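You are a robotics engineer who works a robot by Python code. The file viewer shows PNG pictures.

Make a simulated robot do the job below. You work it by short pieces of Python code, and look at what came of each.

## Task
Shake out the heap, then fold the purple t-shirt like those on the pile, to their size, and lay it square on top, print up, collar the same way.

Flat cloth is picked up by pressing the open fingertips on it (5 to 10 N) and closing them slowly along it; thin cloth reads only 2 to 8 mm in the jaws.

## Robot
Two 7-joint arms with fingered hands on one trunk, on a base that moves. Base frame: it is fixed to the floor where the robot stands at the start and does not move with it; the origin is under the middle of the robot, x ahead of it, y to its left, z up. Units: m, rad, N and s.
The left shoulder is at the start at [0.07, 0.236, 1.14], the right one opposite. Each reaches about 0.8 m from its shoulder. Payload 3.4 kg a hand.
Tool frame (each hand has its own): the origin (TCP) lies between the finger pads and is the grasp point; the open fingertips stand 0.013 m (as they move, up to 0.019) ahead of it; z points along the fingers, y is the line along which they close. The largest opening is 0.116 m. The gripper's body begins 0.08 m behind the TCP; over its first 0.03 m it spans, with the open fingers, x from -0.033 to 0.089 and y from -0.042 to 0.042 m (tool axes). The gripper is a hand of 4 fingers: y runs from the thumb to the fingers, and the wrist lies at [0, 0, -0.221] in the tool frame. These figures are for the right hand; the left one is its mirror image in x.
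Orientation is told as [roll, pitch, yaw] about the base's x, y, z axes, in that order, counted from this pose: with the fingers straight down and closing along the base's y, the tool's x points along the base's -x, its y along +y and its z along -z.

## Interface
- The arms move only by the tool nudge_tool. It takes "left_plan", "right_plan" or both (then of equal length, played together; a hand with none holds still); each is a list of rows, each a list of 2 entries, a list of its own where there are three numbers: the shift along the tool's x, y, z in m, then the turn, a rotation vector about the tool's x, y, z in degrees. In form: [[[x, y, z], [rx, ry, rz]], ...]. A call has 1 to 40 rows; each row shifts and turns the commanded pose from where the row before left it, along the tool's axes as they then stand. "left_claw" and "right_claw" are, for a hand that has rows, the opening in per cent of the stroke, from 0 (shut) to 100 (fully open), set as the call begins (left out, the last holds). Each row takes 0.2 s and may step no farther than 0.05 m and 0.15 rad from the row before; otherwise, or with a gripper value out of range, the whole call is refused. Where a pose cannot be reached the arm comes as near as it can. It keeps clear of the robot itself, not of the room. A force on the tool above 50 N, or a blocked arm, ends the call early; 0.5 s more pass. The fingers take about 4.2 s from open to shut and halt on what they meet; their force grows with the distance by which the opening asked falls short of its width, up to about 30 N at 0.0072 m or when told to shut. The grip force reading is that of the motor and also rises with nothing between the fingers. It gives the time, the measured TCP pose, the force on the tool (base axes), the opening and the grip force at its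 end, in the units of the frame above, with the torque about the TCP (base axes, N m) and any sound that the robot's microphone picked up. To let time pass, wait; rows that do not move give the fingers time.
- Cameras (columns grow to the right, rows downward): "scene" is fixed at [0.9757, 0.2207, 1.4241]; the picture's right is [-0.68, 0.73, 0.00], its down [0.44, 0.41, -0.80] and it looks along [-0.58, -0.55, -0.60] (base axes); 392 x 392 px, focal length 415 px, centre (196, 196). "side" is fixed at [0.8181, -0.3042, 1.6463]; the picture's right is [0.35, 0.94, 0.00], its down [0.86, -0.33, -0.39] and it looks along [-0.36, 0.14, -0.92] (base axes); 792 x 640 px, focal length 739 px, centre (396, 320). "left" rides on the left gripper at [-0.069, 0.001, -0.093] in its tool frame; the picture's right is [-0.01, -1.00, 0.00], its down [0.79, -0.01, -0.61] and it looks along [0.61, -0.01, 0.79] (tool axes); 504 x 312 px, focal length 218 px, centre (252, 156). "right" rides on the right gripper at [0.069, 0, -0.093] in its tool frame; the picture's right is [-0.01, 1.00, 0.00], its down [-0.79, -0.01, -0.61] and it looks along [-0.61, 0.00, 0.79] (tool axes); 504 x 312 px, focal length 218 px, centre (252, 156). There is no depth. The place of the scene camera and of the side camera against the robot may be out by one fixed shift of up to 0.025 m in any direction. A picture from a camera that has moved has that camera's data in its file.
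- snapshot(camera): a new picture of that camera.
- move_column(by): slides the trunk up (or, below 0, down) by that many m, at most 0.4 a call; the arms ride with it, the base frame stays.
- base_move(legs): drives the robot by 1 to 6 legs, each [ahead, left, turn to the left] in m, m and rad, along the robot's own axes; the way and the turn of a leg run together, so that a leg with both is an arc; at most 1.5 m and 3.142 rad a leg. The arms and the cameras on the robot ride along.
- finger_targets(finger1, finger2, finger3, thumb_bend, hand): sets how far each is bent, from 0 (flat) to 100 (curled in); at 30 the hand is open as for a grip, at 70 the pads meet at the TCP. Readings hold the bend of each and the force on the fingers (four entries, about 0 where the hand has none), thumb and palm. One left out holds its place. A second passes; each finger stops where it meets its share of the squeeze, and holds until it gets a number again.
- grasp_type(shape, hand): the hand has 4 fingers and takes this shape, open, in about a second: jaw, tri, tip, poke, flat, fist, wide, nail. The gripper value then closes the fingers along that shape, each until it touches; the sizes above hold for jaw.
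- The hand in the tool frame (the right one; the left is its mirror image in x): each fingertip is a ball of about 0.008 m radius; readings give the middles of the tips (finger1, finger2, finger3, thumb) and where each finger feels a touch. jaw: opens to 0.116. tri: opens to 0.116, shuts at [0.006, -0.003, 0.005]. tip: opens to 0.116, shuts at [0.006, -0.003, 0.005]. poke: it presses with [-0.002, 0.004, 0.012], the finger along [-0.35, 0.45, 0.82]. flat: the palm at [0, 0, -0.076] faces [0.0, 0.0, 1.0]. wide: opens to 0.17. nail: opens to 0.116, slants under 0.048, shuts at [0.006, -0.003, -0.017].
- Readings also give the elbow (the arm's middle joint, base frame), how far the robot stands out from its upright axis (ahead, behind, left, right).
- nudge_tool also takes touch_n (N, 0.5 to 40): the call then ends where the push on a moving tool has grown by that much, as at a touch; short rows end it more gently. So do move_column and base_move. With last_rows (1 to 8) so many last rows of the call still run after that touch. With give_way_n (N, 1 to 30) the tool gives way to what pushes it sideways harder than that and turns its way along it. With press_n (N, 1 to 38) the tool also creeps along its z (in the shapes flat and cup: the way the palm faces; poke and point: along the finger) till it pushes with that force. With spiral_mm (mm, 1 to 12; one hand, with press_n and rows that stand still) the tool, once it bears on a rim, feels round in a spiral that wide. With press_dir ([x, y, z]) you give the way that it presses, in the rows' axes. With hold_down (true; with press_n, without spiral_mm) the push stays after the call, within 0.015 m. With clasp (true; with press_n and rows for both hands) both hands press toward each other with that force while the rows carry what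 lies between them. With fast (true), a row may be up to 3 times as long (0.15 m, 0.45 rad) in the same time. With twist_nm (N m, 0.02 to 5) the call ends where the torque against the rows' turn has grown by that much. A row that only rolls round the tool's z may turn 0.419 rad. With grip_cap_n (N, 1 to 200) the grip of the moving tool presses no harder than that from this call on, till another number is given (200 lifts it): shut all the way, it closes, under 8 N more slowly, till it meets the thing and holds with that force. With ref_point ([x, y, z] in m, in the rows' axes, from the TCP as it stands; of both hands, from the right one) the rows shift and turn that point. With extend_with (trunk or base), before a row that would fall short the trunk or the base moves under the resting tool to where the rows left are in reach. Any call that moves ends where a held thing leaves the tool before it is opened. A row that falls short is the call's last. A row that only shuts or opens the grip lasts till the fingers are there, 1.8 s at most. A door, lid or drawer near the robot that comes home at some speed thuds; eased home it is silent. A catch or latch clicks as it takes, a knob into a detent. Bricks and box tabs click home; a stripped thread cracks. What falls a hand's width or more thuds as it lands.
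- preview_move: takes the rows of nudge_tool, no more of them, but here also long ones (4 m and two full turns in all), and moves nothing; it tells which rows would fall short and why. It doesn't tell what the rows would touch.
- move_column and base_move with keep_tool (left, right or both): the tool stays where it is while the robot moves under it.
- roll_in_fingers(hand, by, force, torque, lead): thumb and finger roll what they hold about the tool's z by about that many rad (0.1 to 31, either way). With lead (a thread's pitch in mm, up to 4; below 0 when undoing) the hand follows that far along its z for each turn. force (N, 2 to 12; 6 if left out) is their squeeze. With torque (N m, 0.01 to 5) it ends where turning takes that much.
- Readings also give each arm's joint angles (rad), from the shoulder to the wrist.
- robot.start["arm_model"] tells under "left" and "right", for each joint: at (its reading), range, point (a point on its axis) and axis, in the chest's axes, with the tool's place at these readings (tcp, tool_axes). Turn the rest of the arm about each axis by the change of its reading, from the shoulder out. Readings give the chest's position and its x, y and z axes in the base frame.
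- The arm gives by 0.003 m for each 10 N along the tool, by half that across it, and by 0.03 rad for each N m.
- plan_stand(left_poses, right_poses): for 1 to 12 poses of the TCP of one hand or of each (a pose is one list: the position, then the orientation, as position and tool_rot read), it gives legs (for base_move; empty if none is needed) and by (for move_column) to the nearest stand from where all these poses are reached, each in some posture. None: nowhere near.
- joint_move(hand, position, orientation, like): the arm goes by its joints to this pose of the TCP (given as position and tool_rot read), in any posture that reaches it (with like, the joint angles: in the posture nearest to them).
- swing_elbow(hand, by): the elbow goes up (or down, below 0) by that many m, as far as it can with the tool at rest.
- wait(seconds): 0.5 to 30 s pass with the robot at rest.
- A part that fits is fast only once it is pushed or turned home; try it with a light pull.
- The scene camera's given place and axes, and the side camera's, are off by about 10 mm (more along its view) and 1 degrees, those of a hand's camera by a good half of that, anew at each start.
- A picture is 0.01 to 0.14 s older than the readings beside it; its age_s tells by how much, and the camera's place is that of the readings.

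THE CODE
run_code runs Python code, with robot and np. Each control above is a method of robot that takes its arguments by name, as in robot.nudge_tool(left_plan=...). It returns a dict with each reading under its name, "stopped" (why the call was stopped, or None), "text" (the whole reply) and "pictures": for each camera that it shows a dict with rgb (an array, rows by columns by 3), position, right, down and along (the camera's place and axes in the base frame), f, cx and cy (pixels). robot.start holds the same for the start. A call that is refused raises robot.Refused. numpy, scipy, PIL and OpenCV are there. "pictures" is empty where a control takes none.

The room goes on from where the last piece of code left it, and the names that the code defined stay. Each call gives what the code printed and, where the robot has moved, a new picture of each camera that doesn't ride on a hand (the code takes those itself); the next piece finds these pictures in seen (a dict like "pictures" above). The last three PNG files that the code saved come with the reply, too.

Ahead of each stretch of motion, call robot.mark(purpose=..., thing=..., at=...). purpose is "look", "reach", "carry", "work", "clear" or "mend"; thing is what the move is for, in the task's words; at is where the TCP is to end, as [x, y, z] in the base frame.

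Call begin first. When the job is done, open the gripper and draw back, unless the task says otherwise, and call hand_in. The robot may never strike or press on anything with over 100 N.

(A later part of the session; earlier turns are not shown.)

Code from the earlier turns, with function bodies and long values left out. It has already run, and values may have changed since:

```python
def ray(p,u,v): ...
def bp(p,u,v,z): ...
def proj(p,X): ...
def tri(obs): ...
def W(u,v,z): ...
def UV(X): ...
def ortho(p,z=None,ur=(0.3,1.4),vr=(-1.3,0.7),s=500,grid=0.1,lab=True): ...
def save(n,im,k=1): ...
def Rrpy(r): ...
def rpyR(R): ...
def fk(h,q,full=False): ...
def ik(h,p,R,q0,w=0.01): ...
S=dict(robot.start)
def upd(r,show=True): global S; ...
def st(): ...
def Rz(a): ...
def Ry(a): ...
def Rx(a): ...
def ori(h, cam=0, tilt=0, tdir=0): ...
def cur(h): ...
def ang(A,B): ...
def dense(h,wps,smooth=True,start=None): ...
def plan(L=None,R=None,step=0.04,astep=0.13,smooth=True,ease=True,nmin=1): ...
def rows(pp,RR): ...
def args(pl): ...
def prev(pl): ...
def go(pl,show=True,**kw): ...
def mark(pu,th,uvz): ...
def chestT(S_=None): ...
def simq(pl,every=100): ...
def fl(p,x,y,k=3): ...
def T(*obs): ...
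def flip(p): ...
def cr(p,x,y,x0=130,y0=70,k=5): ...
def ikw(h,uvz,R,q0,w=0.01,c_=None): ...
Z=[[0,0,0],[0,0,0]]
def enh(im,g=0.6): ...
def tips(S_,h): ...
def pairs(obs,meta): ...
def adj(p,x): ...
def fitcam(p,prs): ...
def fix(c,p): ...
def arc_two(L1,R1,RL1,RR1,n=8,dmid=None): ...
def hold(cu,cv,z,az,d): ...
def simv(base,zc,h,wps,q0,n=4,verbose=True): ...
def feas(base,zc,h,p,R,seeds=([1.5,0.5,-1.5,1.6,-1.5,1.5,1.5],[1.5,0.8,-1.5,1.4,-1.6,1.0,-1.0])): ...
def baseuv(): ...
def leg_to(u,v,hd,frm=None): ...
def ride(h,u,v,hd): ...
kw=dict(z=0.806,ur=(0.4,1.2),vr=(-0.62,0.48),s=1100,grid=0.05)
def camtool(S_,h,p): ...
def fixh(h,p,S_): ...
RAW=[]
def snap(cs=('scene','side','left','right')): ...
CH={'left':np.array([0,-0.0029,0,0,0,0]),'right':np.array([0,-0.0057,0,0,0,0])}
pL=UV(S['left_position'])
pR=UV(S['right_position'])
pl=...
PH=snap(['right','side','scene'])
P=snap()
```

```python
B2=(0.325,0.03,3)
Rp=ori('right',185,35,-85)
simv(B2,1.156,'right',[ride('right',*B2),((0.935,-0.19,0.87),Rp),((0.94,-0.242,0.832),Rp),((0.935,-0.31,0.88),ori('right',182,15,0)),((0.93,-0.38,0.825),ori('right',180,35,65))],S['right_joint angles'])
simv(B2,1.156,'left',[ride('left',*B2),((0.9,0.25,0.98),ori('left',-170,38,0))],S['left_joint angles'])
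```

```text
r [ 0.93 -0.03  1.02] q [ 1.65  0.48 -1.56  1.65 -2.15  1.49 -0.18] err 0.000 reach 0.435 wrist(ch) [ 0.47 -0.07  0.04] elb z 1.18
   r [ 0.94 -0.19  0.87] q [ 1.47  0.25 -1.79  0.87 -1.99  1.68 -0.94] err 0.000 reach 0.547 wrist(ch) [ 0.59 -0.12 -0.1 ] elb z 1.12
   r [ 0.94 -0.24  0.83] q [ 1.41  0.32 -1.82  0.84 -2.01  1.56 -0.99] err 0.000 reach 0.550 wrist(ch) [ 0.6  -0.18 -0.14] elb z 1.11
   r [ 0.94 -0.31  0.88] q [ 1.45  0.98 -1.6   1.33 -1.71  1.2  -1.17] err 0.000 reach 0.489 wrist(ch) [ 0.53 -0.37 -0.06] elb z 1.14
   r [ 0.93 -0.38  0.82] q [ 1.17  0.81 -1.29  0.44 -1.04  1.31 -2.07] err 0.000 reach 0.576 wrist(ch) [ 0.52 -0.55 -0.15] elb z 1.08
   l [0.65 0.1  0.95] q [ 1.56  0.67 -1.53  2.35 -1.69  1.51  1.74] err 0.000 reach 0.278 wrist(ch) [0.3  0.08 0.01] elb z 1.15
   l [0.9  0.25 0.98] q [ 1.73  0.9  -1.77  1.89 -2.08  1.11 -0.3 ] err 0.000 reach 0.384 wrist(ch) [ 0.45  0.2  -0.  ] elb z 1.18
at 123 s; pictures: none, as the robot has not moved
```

```python
mark('mend','the t-shirt\'s far shoulder',(0.94,-0.195,0.845))
upd(robot.base_move(legs=[leg_to(*B2)]),False);print(baseuv())
pl=plan(R=[((0.93,-0.15,0.92),ori('right',183,25,-55)),((0.938,-0.19,0.845),Rp)],L=[((0.78,0.18,0.97),ori('left',-130,24,-10)),((0.9,0.23,0.98),ori('left',-175,38,0))],step=0.035)
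r=prev(pl)
if 'every row is in reach' in r['text']: go(pl,right_claw=30,left_claw=45)
P=snap();save('r.png',enh(P['right']['rgb']),3);save('l.png',enh(P['left']['rgb']),2)
```

```text
[0.32400157 0.0277134  2.94934091]
rows 14
every row is in reach
left fingertips at the last pose, as now bent (base frame): [[0.953, 0.003, 0.987], [0.923, 0.007, 0.964], [0.91, -0.054, 0.968], [0.94, -0.06, 0.99]]
right fingertips at the last pose, as now bent (base frame): [[0.858, -0.499, 0.879], [0.821, -0.492, 0.879], [0.841, -0.385, 0.804], [0.879, -0.393, 0.804]]
t 129.3 stopped None base [0.3192, -0.0621, -0.226] chest [0.33  0.03  1.155]
  left uvz [0.8996 0.2307 0.9802] z [ 0.61  0.   -0.79] x [-0.79 -0.09 -0.61] F [0.5, -0.5, -1.1] w 0.0515 gf 0.1 q [ 1.7   0.87 -1.71  1.92 -2.11  1.18 -0.34] elb [0.57 0.47 1.18]
  right uvz [ 0.938  -0.1902  0.845 ] z [ 0.04 -0.57 -0.82] x [ 1.    0.08 -0.  ] F [-1.1, 1.0, 0.2] w 0.0341 gf 0.1 q [ 1.44  0.23 -1.81  0.85 -1.98  1.64 -0.93] elb [ 0.68 -0.22  1.11]
at 129 s; pictures: scene, side, r.png, l.png
```

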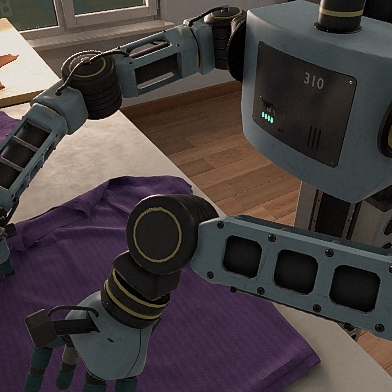

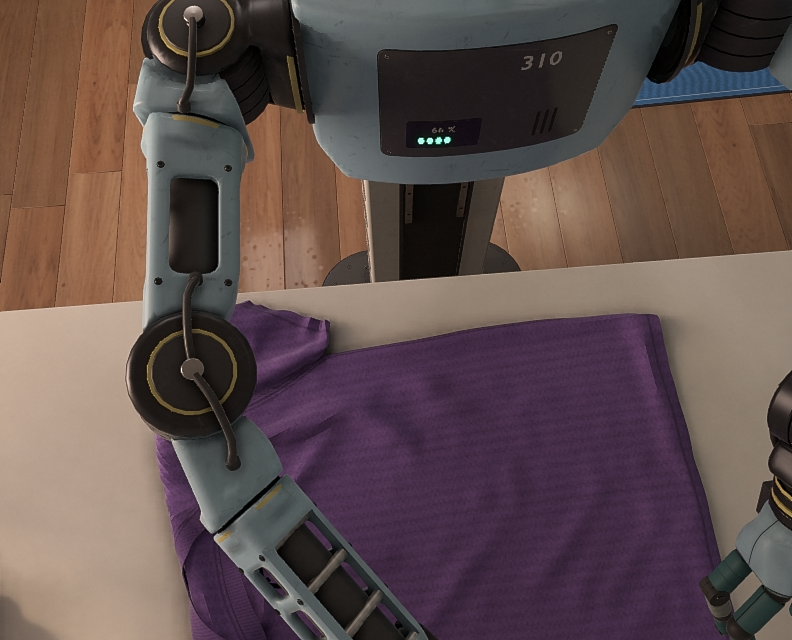

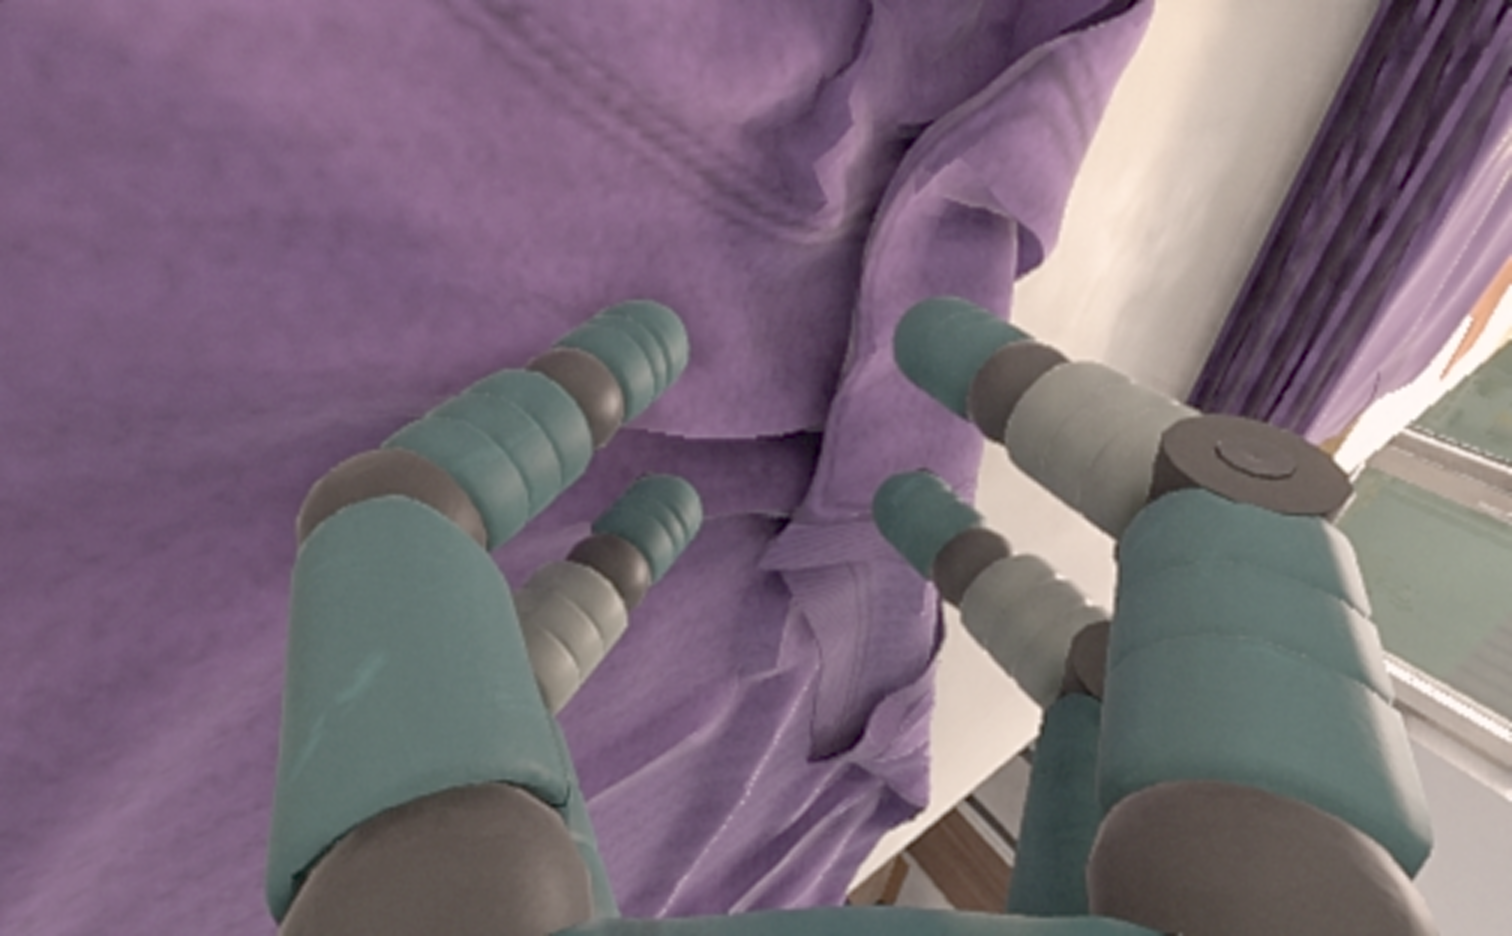

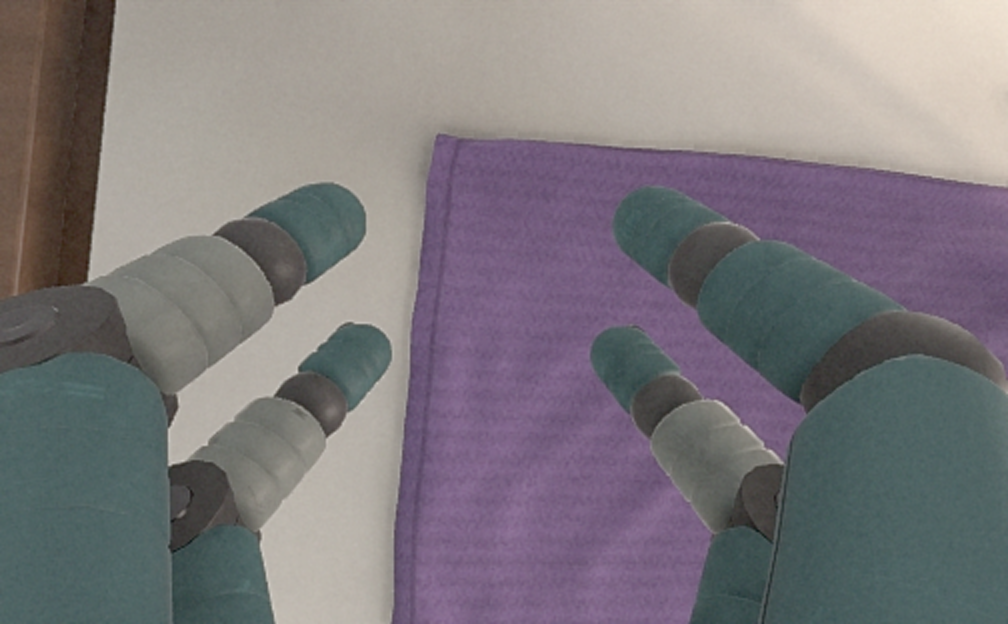

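```python
def raw(i,c):
    S_,r=RAW[i];return fixh(c,r[c],S_) if c in CH else fix(c,r[c])
Pb=raw(-2,'right')
T((P['right'],825/3,432/3),(Pb,683/3,385/3))
T((P['right'],790/3,522/3),(Pb,675/3,430/3))
T((P['right'],760/3,570/3),(Pb,660/3,470/3))
T((P['right'],945/3,160/3),(Pb,738/3,252/3))
T((P['right'],1015/3,215/3),(Pb,800/3,282/3))
T((P['right'],830/3,235/3),(Pb,700/3,293/3))
for z in (0.82,0.83): print([np.round(UV(bp(P['right'],x/3,y/3,z)),3) for x,y in [(850,340),(870,230),(900,160),(700,437)]])
print([np.round(UV(t),3) for t in tips(S,'right')])
```

```text
[ 0.919 -0.223  0.82 ] [array([-0.9,  1.1]), array([ 0.5, -0.5])]
[ 0.896 -0.217  0.819] [array([ 1.2, -1.5]), array([-0.8,  0.7])]
[ 0.877 -0.21   0.816] [array([-0.,  0.]), array([-0.,  0.])]
[ 0.981 -0.248  0.819] [array([ 1.9, -2.5]), array([-0.5,  1.2])]
[ 0.967 -0.278  0.819] [array([ 1.2, -1.4]), array([-0.3,  0.8])]
[ 0.965 -0.229  0.808] [array([ 1.6, -2.2]), array([-0.6,  1. ])]
[array([ 0.943, -0.226,  0.82 ]), array([ 0.967, -0.227,  0.82 ]), array([ 0.98 , -0.233,  0.82 ]), array([ 0.93 , -0.187,  0.82 ])]
[array([ 0.949, -0.216,  0.83 ]), array([ 0.971, -0.217,  0.83 ]), array([ 0.983, -0.222,  0.83 ]), array([ 0.937, -0.181,  0.83 ])]
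[array([ 0.959, -0.212,  0.855]), array([ 0.921, -0.216,  0.855]), array([ 0.918, -0.174,  0.827]), array([ 0.955, -0.171,  0.827])]
at 129 s; pictures: none, as the robot has not moved
```

```python
pl=plan(R=[((0.94,-0.215,0.834),Rp),((0.942,-0.245,0.832),Rp)],step=0.013)
mark('mend','the t-shirt\'s far shoulder',(0.942,-0.245,0.832))
go(pl)
P=snap(['right']);save('r.png',enh(P['right']['rgb']),2)
upd(robot.nudge_tool(right_plan=[Z],right_claw=0))
P=snap(['right']);save('r2.png',enh(P['right']['rgb']),2)
```

```text
t 130.8 stopped None base [0.3192, -0.0621, -0.226] chest [0.33  0.03  1.155]
  left uvz [0.9002 0.23   0.9805] z [ 0.62  0.   -0.79] x [-0.78 -0.09 -0.61] F [0.7, -0.6, -1.7] w 0.0515 gf 0.1 q [ 1.7   0.86 -1.71  1.92 -2.11  1.18 -0.34] elb [0.57 0.47 1.18]
  right uvz [ 0.942  -0.2449  0.8318] z [ 0.06 -0.57 -0.82] x [1.   0.09 0.  ] F [-0.6, 1.4, 0.3] w 0.0341 gf 0.0 q [ 1.43  0.36 -1.84  0.91 -2.01  1.57 -0.96] elb [ 0.67 -0.26  1.11]
t 133.4 stopped None base [0.3192, -0.0621, -0.226] chest [0.33  0.03  1.155]
  left uvz [0.9002 0.2301 0.9805] z [ 0.62  0.   -0.79] x [-0.78 -0.09 -0.61] F [0.7, -0.4, -1.3] w 0.0515 gf 0.1 q [ 1.7   0.86 -1.71  1.92 -2.11  1.18 -0.34] elb [0.57 0.47 1.18]
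  right uvz [ 0.942  -0.2448  0.8319] z [ 0.06 -0.57 -0.82] x [1.   0.09 0.  ] F [-0.5, 1.1, 0.2] w 0.0 gf 29.8 q [ 1.43  0.36 -1.84  0.91 -2.01  1.57 -0.96] elb [ 0.67 -0.26  1.11]
at 134 s; pictures: scene, side, r.png, r2.png
```

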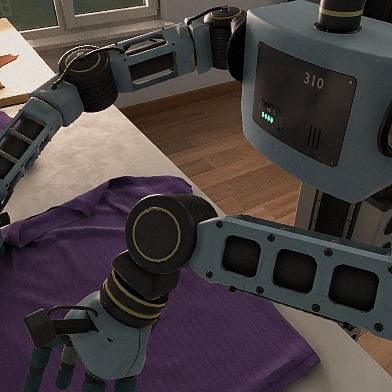

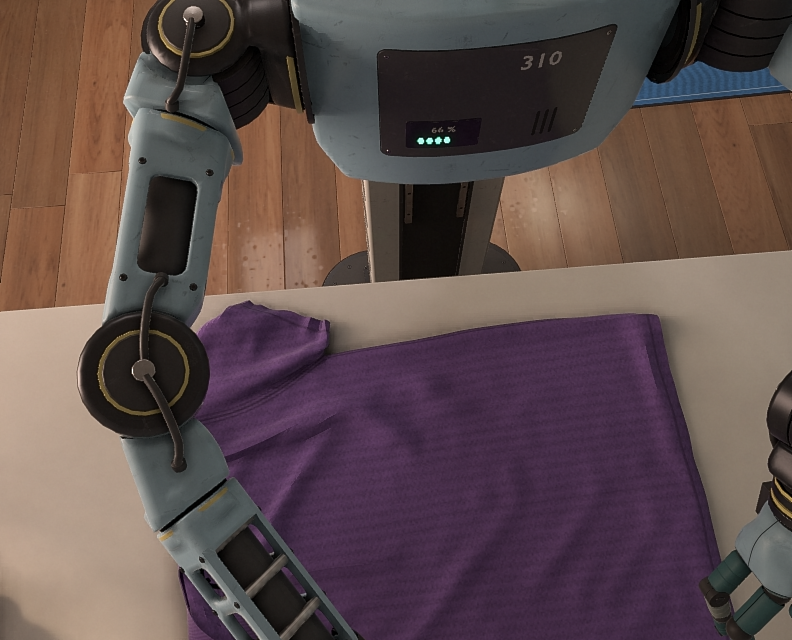

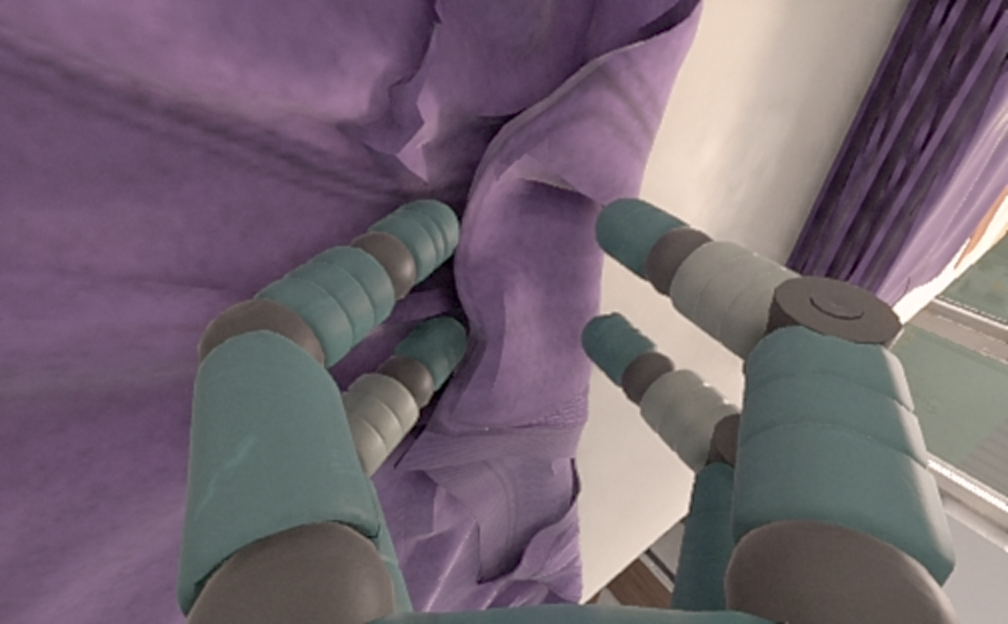

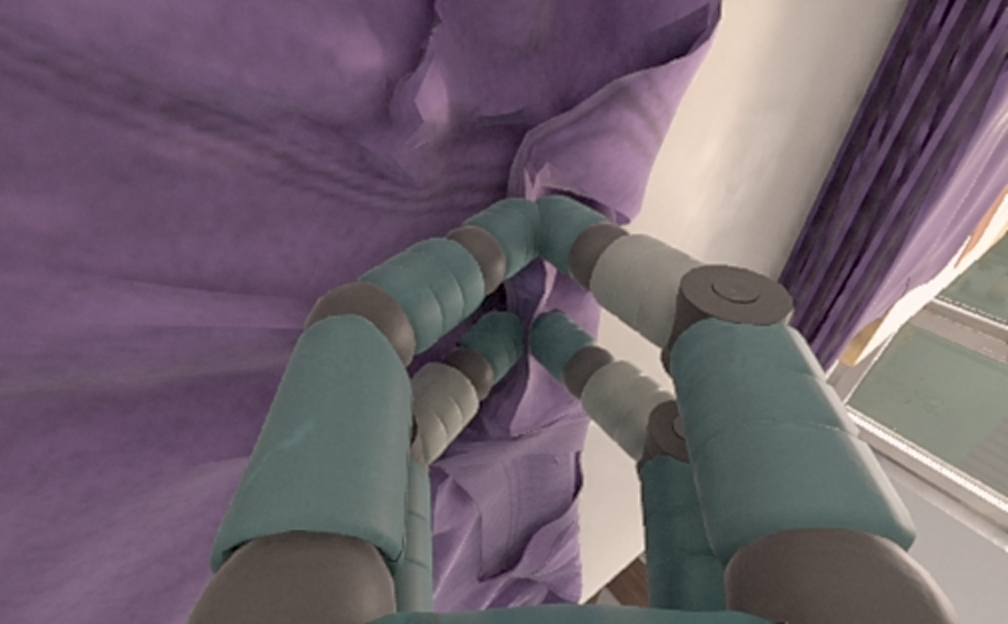

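```python
pl=plan(R=[((0.94,-0.27,0.868),ori('right',184,22,-65)),((0.937,-0.325,0.872),ori('right',180,18,10)),((0.935,-0.378,0.838),ori('right',178,32,50))],step=0.018,astep=0.11)
r=prev(pl)
mark('mend','the t-shirt\'s far shoulder',(0.935,-0.378,0.838))
if 'every row is in reach' in r['text']: go(pl)
P=snap();save('r.png',enh(P['right']['rgb']),3)
```

```text
rows 11
every row is in reach
right fingertips at the last pose, as now bent (base frame): [[0.814, -0.631, 0.836], [0.78, -0.618, 0.824], [0.783, -0.605, 0.83], [0.814, -0.623, 0.841]]
t 141.0 stopped None base [0.3192, -0.0621, -0.226] chest [0.329 0.029 1.155]
  left uvz [0.8999 0.2287 0.9806] z [ 0.62  0.   -0.79] x [-0.79 -0.09 -0.61] F [0.8, -0.4, -1.2] w 0.0515 gf 0.0 q [ 1.69  0.86 -1.71  1.92 -2.11  1.18 -0.34] elb [0.57 0.47 1.18]
  right uvz [ 0.9353 -0.3779  0.8384] z [ 0.34  0.41 -0.85] x [ 0.94 -0.11  0.33] F [1.5, 0.8, 0.1] w 0.0 gf 30.2 q [ 1.18  1.08 -1.39  0.98 -1.12  1.03 -1.79] elb [ 0.56 -0.42  1.1 ]
at 141 s; pictures: scene, side, r.png
```

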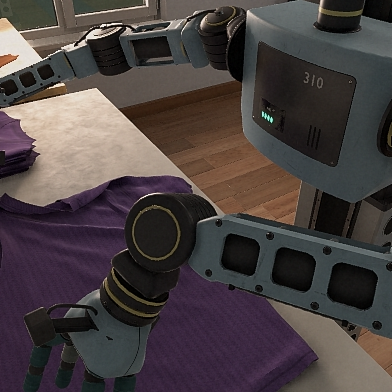

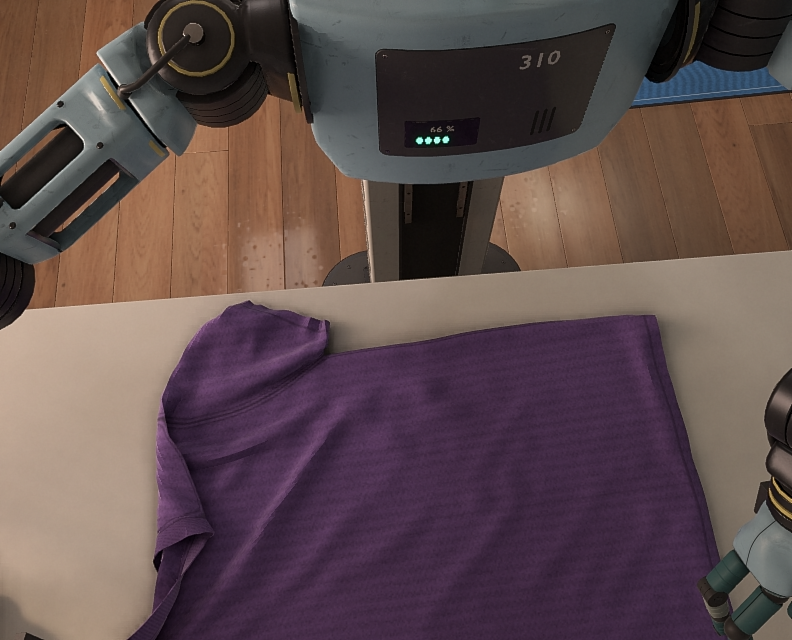

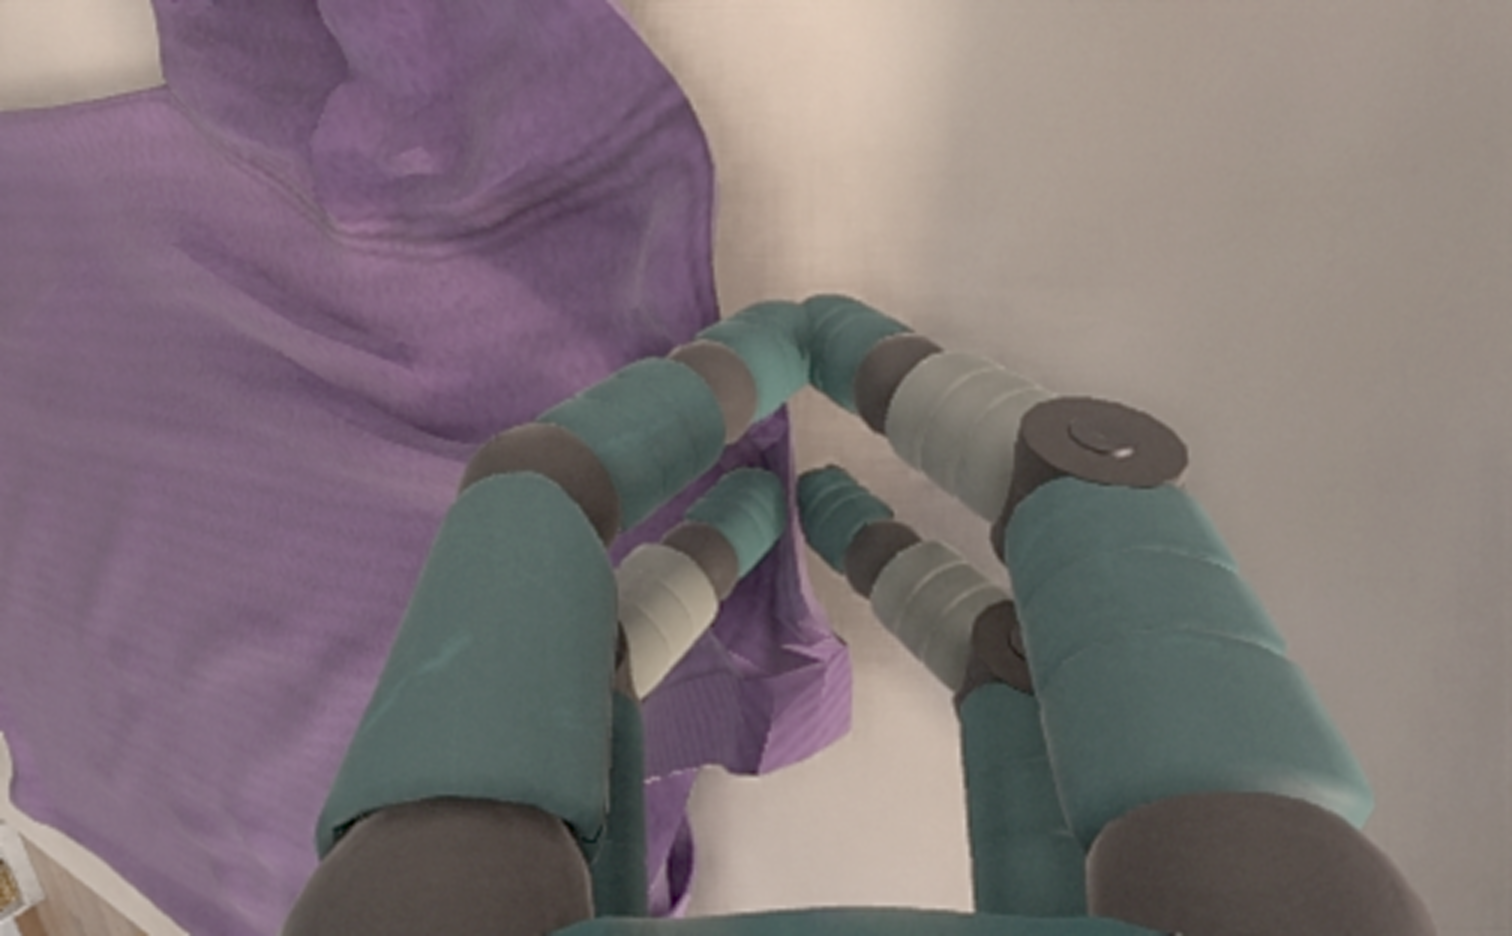

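```python
mark('mend','the t-shirt\'s far shoulder',(0.915,-0.382,0.829))
go(plan(R=[((0.915,-0.382,0.829),None)],step=0.012))
upd(robot.nudge_tool(right_plan=[Z],right_claw=22))
pl=plan(R=[((0.91,-0.395,0.865),None),((0.85,-0.35,0.93),ori('right',188,15,20)),((0.76,-0.28,0.94),ori('right',200,15,-40))],step=0.03)
r=prev(pl)
mark('mend','the t-shirt\'s near shoulder',(0.76,-0.28,0.94))
if 'every row is in reach' in r['text']: go(pl,right_claw=30)
P=snap();save('r.png',enh(P['right']['rgb']),3);save('o1.png',enh(ortho(P['side'],**kw),0.7));save('sc.png',enh(P['scene']['rgb'][140:290,0:210].copy(),0.5),6)
```

```text
t 142.3 stopped None base [0.3192, -0.0621, -0.226] chest [0.329 0.029 1.155]
  left uvz [0.9    0.2289 0.9804] z [ 0.61  0.   -0.79] x [-0.79 -0.09 -0.61] F [0.8, -0.1, -1.2] w 0.0515 gf 0.1 q [ 1.69  0.86 -1.71  1.92 -2.11  1.18 -0.34] elb [0.57 0.47 1.18]
  right uvz [ 0.9147 -0.3818  0.8287] z [ 0.34  0.41 -0.85] x [ 0.94 -0.11  0.33] F [1.4, -0.5, 0.4] w 0.0 gf 29.9 q [ 1.13  1.16 -1.39  1.09 -1.1   0.99 -1.79] elb [ 0.55 -0.44  1.1 ]
t 143.5 stopped None base [0.3192, -0.0621, -0.226] chest [0.329 0.029 1.155]
  left uvz [0.8998 0.2288 0.9806] z [ 0.62  0.   -0.79] x [-0.79 -0.09 -0.61] F [1.0, 0.0, -1.3] w 0.0515 gf 0.0 q [ 1.69  0.86 -1.71  1.92 -2.11  1.18 -0.34] elb [0.57 0.47 1.18]
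  right uvz [ 0.9144 -0.3819  0.829 ] z [ 0.34  0.41 -0.85] x [ 0.94 -0.11  0.33] F [1.3, -0.8, 1.5] w 0.0267 gf 0.2 q [ 1.13  1.16 -1.38  1.09 -1.1   0.99 -1.79] elb [ 0.55 -0.44  1.1 ]
rows 9
every row is in reach
right fingertips at the last pose, as now bent (base frame): [[0.676, -0.496, 0.942], [0.638, -0.5, 0.939], [0.636, -0.459, 0.929], [0.673, -0.456, 0.933]]
t 146.0 stopped None base [0.3192, -0.0621, -0.226] chest [0.329 0.029 1.156]
  left uvz [0.8999 0.229  0.9805] z [ 0.61  0.   -0.79] x [-0.79 -0.09 -0.61] F [0.6, -0.3, -1.7] w 0.0515 gf 0.1 q [ 1.69  0.86 -1.71  1.92 -2.11  1.17 -0.34] elb [0.57 0.47 1.18]
  right uvz [ 0.761  -0.2795  0.9404] z [ 0.2  -0.17 -0.96] x [0.93 0.35 0.13] F [-0.1, 0.3, -0.1] w 0.0347 gf 0.2 q [ 1.48  1.37 -1.48  2.22 -1.85  1.59 -1.02] elb [ 0.5  -0.46  1.15]
at 146 s; pictures: scene, side, r.png, o1.png, sc.png
```

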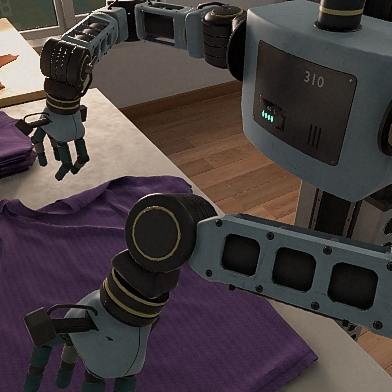

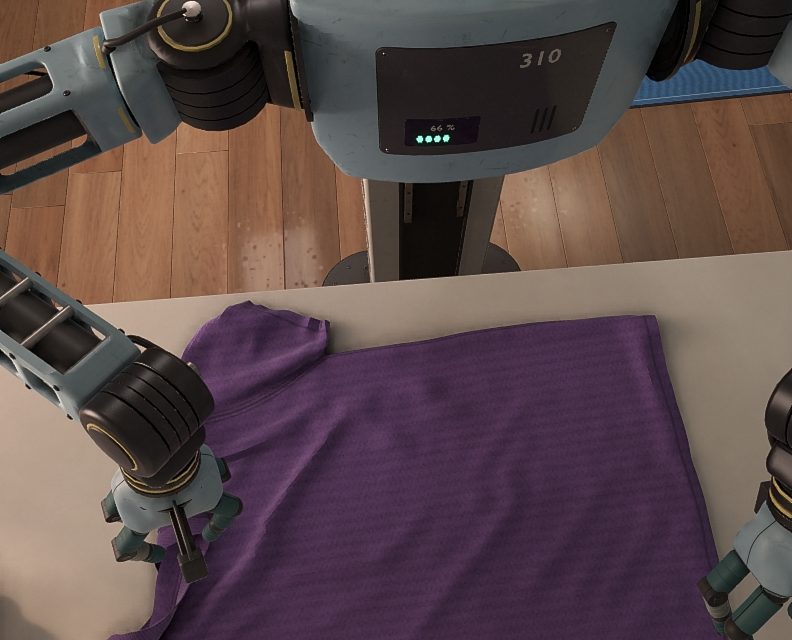

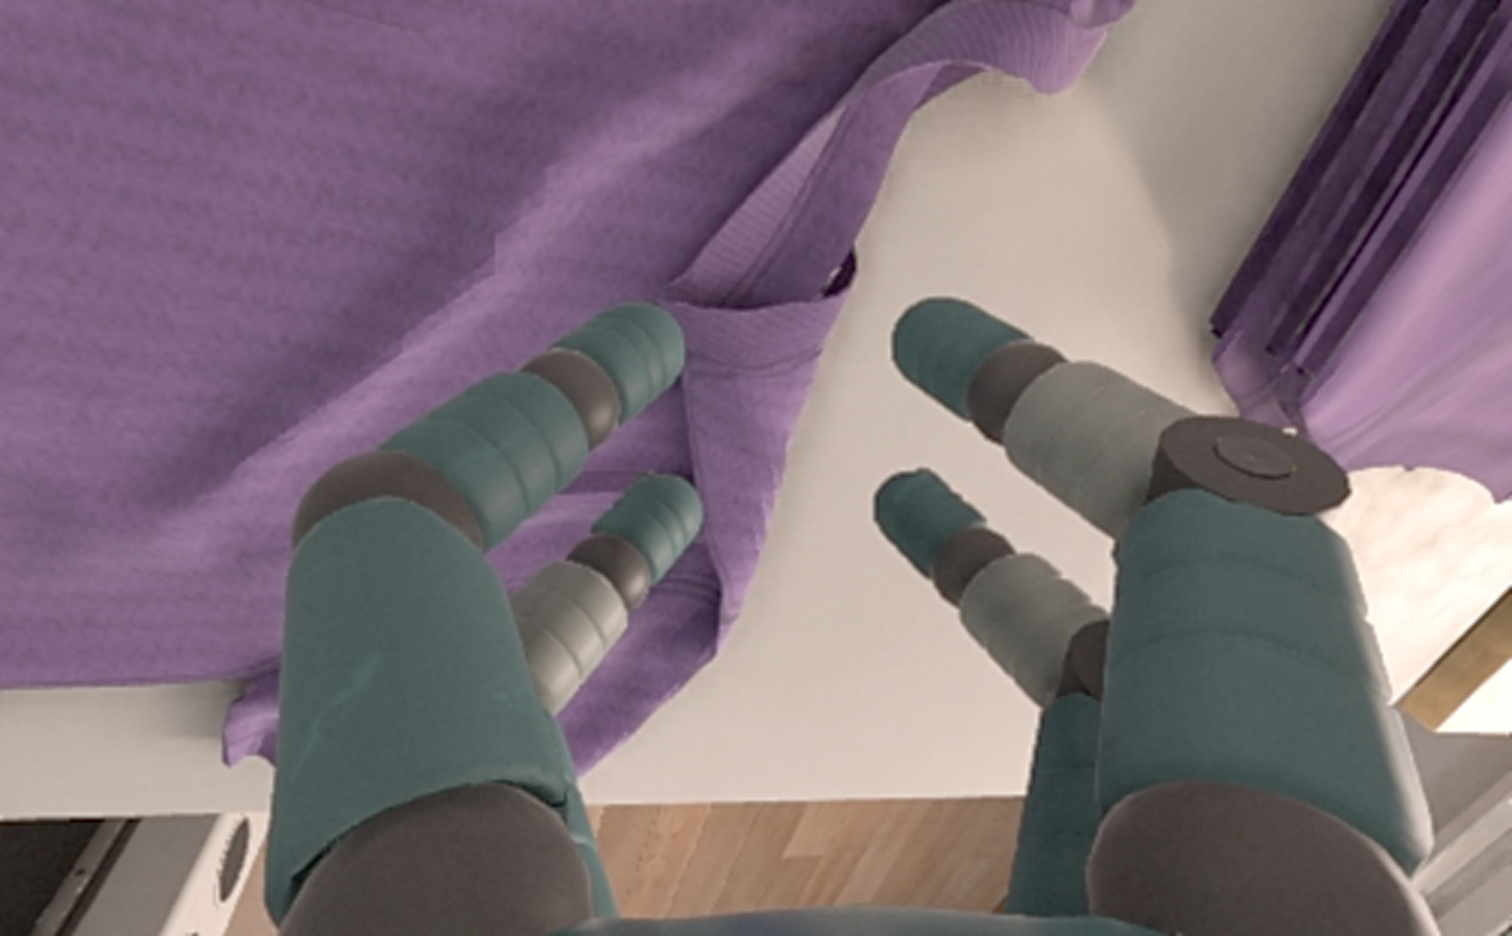

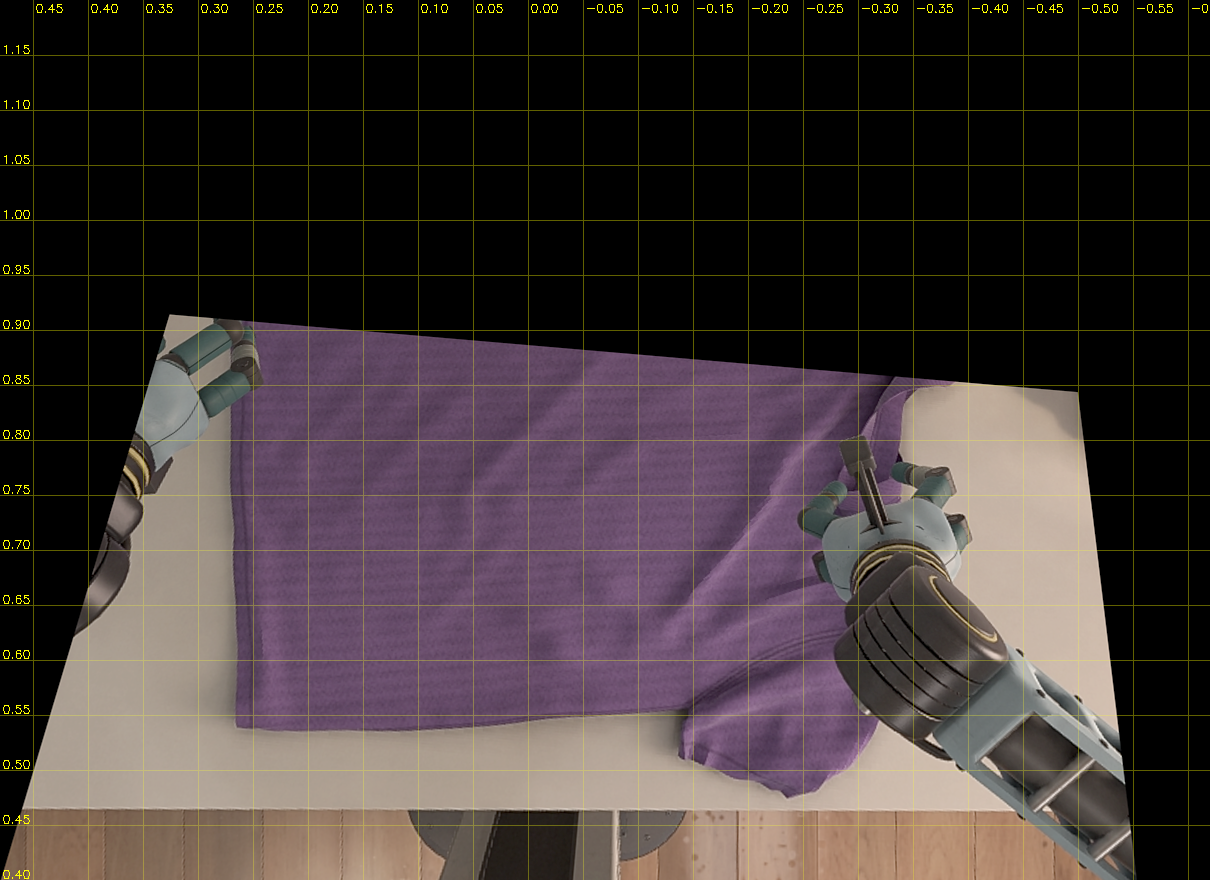

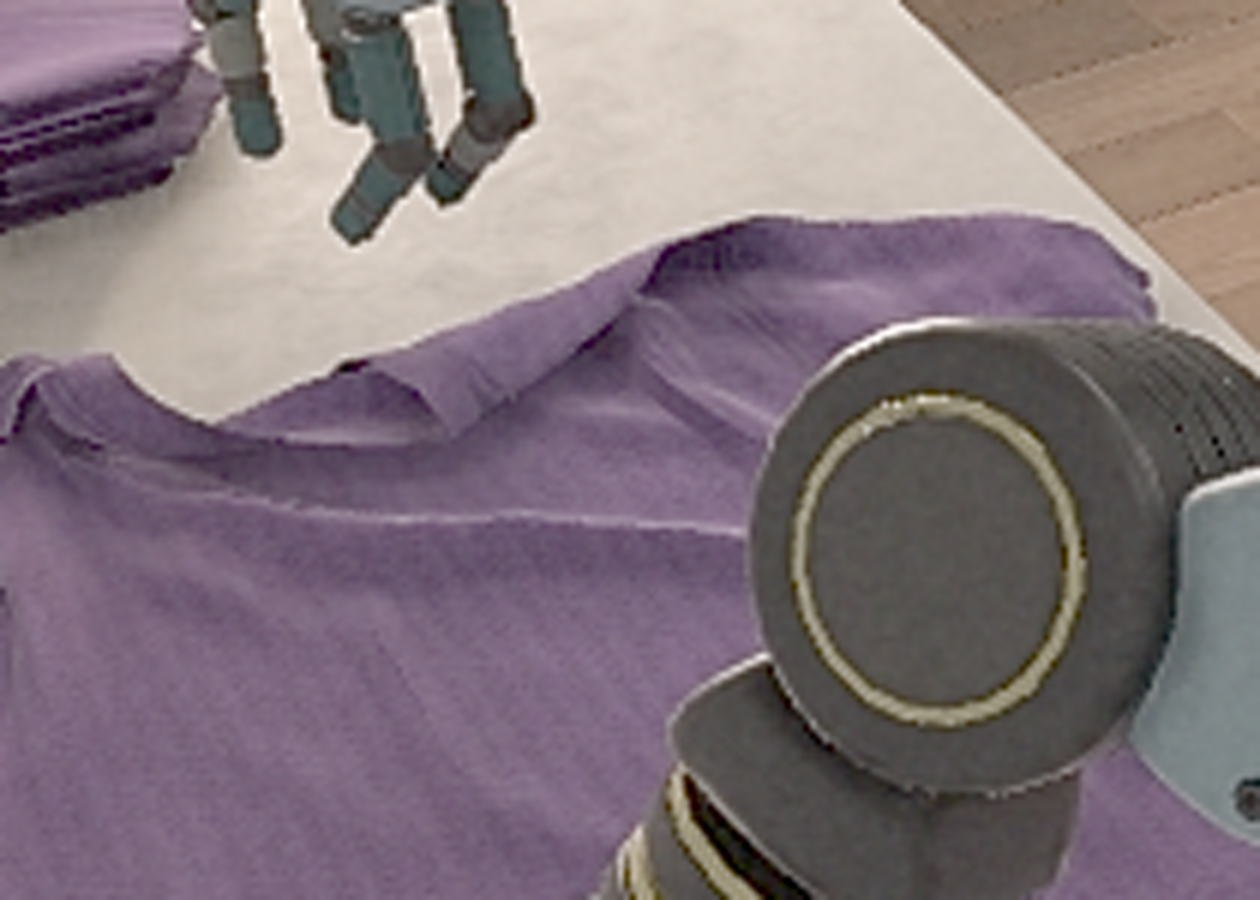

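```python
nn=T((P['right'],660/3,300/3),(P['scene'],450/6,140+440/6))
T((P['right'],680/3,362/3),(P['scene'],510/6,140+403/6))
T((P['right'],722/3,600/3),(P['scene'],650/6,140+268/6))
for z in (0.82,): print([np.round(UV(bp(P['right'],x/3,y/3,z)),3) for x,y in [(690,440),(700,510),(800,400),(1050,90)]])
```

```text
[ 0.755 -0.272  0.813] [array([ 0.3, -1.4]), array([ 0.6, -0.3])]
[ 0.73  -0.285  0.808] [array([-0.2,  1.3]), array([-0.6,  0.4])]
[ 0.652 -0.32   0.83 ] [array([-1.3, -6.5]), array([ 1.5, -3. ])]
[array([ 0.707, -0.294,  0.82 ]), array([ 0.678, -0.306,  0.82 ]), array([ 0.732, -0.331,  0.82 ]), array([ 0.854, -0.376,  0.82 ])]
at 146 s; pictures: none, as the robot has not moved
```

```python
Rp=ori('right',205,30,-65)
pl=plan(R=[((0.705,-0.272,0.86),Rp),((0.703,-0.285,0.8315),Rp),((0.716,-0.315,0.8285),Rp)],step=0.016)
r=prev(pl)
mark('mend','the t-shirt\'s near shoulder',(0.716,-0.315,0.8285))
if 'every row is in reach' in r['text']: go(pl)
P=snap(['right']);save('r.png',enh(P['right']['rgb']),2)
```

```text
rows 11
every row is in reach
right fingertips at the last pose, as now bent (base frame): [[0.624, -0.52, 0.836], [0.587, -0.527, 0.837], [0.58, -0.483, 0.812], [0.617, -0.476, 0.811]]
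t 148.7 stopped None base [0.3192, -0.0621, -0.226] chest [0.328 0.029 1.156]
  left uvz [0.8998 0.2292 0.9805] z [ 0.62  0.   -0.79] x [-0.78 -0.09 -0.61] F [0.9, -0.4, -1.5] w 0.0515 gf 0.1 q [ 1.69  0.86 -1.71  1.92 -2.11  1.17 -0.34] elb [0.57 0.47 1.18]
  right uvz [ 0.7152 -0.3143  0.8284] z [ 0.2  -0.45 -0.87] x [ 0.91  0.42 -0.01] F [-0.9, 1.6, 0.4] w 0.0347 gf 0.0 q [ 1.24  1.32 -1.73  2.28 -2.36  1.61 -0.87] elb [ 0.51 -0.46  1.12]
at 149 s; pictures: scene, side, r.png
```

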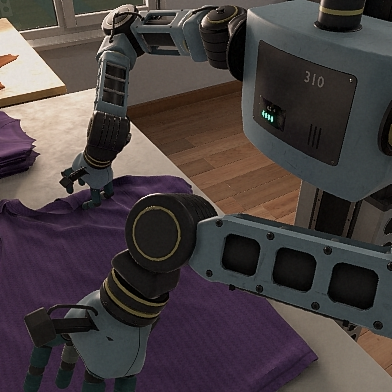

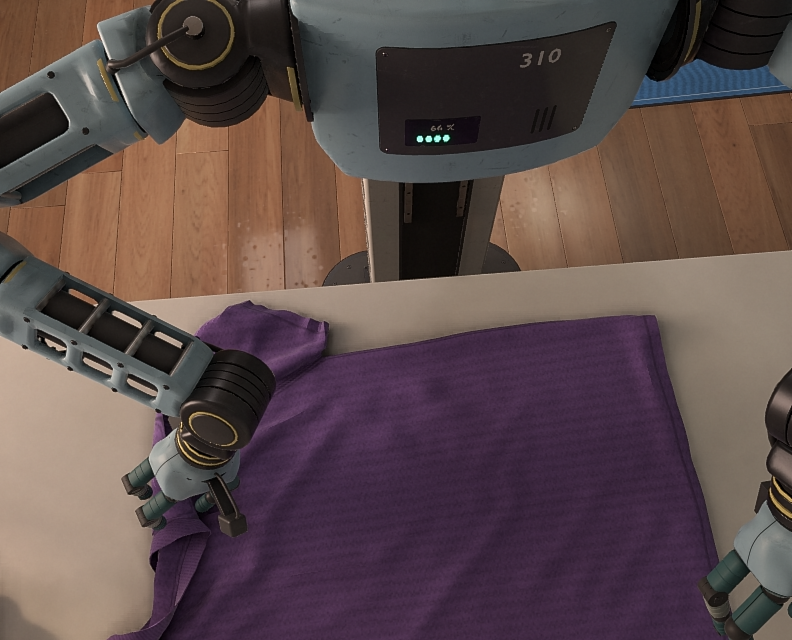

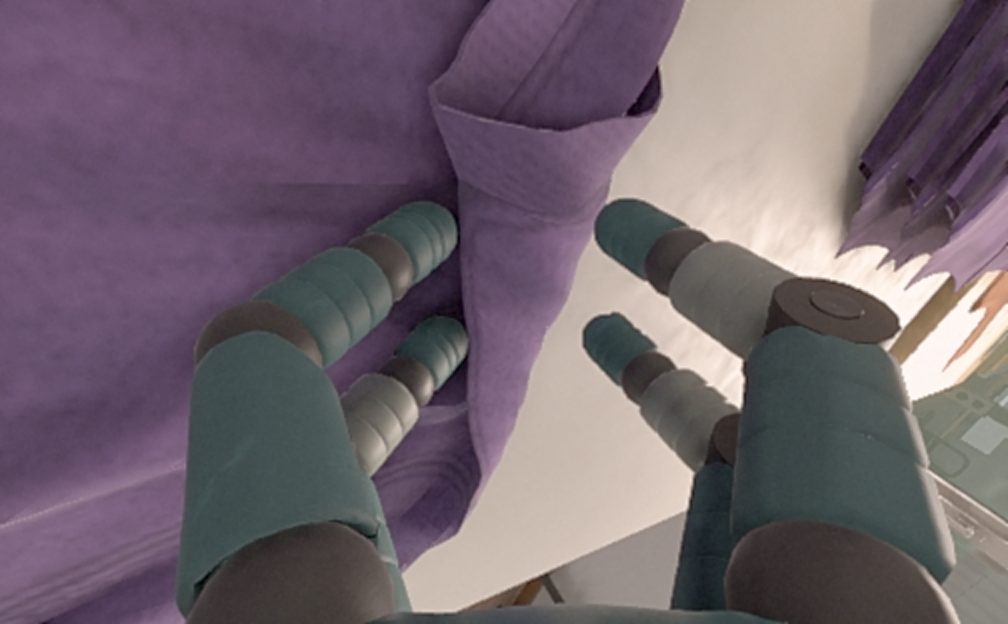

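```python
upd(robot.nudge_tool(right_plan=[Z],right_claw=0))
P=snap(['right']);save('r.png',enh(P['right']['rgb']),2)
pl=plan(R=[((0.71,-0.33,0.855),ori('right',195,18,-65)),((0.69,-0.365,0.855),ori('right',175,5,50)),((0.668,-0.383,0.829),ori('right',160,25,65))],step=0.016,astep=0.11)
r=prev(pl)
mark('mend','the t-shirt\'s near shoulder',(0.668,-0.383,0.829))
if 'every row is in reach' in r['text']: go(pl)
P=snap();save('r2.png',enh(P['right']['rgb']),2);save('o1.png',enh(ortho(P['side'],**kw),0.7))
```

```text
t 151.2 stopped None base [0.3192, -0.0621, -0.226] chest [0.328 0.029 1.156]
  left uvz [0.8998 0.2292 0.9805] z [ 0.62  0.   -0.79] x [-0.78 -0.09 -0.61] F [0.9, -0.4, -1.8] w 0.0515 gf 0.0 q [ 1.69  0.86 -1.71  1.92 -2.11  1.17 -0.34] elb [0.57 0.47 1.18]
  right uvz [ 0.7148 -0.3149  0.8289] z [ 0.2  -0.45 -0.87] x [ 0.91  0.42 -0.01] F [-0.5, 1.6, -0.2] w 0.0 gf 29.9 q [ 1.24  1.32 -1.73  2.29 -2.36  1.61 -0.87] elb [ 0.51 -0.46  1.12]
rows 12
every row is in reach
right fingertips at the last pose, as now bent (base frame): [[0.55, -0.568, 0.82], [0.521, -0.543, 0.818], [0.529, -0.533, 0.825], [0.557, -0.556, 0.826]]
t 154.2 stopped None base [0.3192, -0.0621, -0.226] chest [0.328 0.029 1.157]
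  left uvz [0.8998 0.2286 0.9806] z [ 0.62  0.   -0.79] x [-0.79 -0.09 -0.61] F [0.8, -0.5, -1.5] w 0.0515 gf 0.2 q [ 1.69  0.86 -1.71  1.92 -2.11  1.17 -0.34] elb [0.57 0.47 1.18]
  right uvz [ 0.669  -0.3835  0.828 ] z [ 0.18  0.38 -0.91] x [ 0.94 -0.35  0.04] F [1.5, 0.1, 0.3] w 0.0 gf 29.5 q [ 1.37  1.92 -1.83  1.98 -1.23  0.93 -1.34] elb [ 0.35 -0.47  1.16]
at 155 s; pictures: scene, side, r.png, r2.png, o1.png
```

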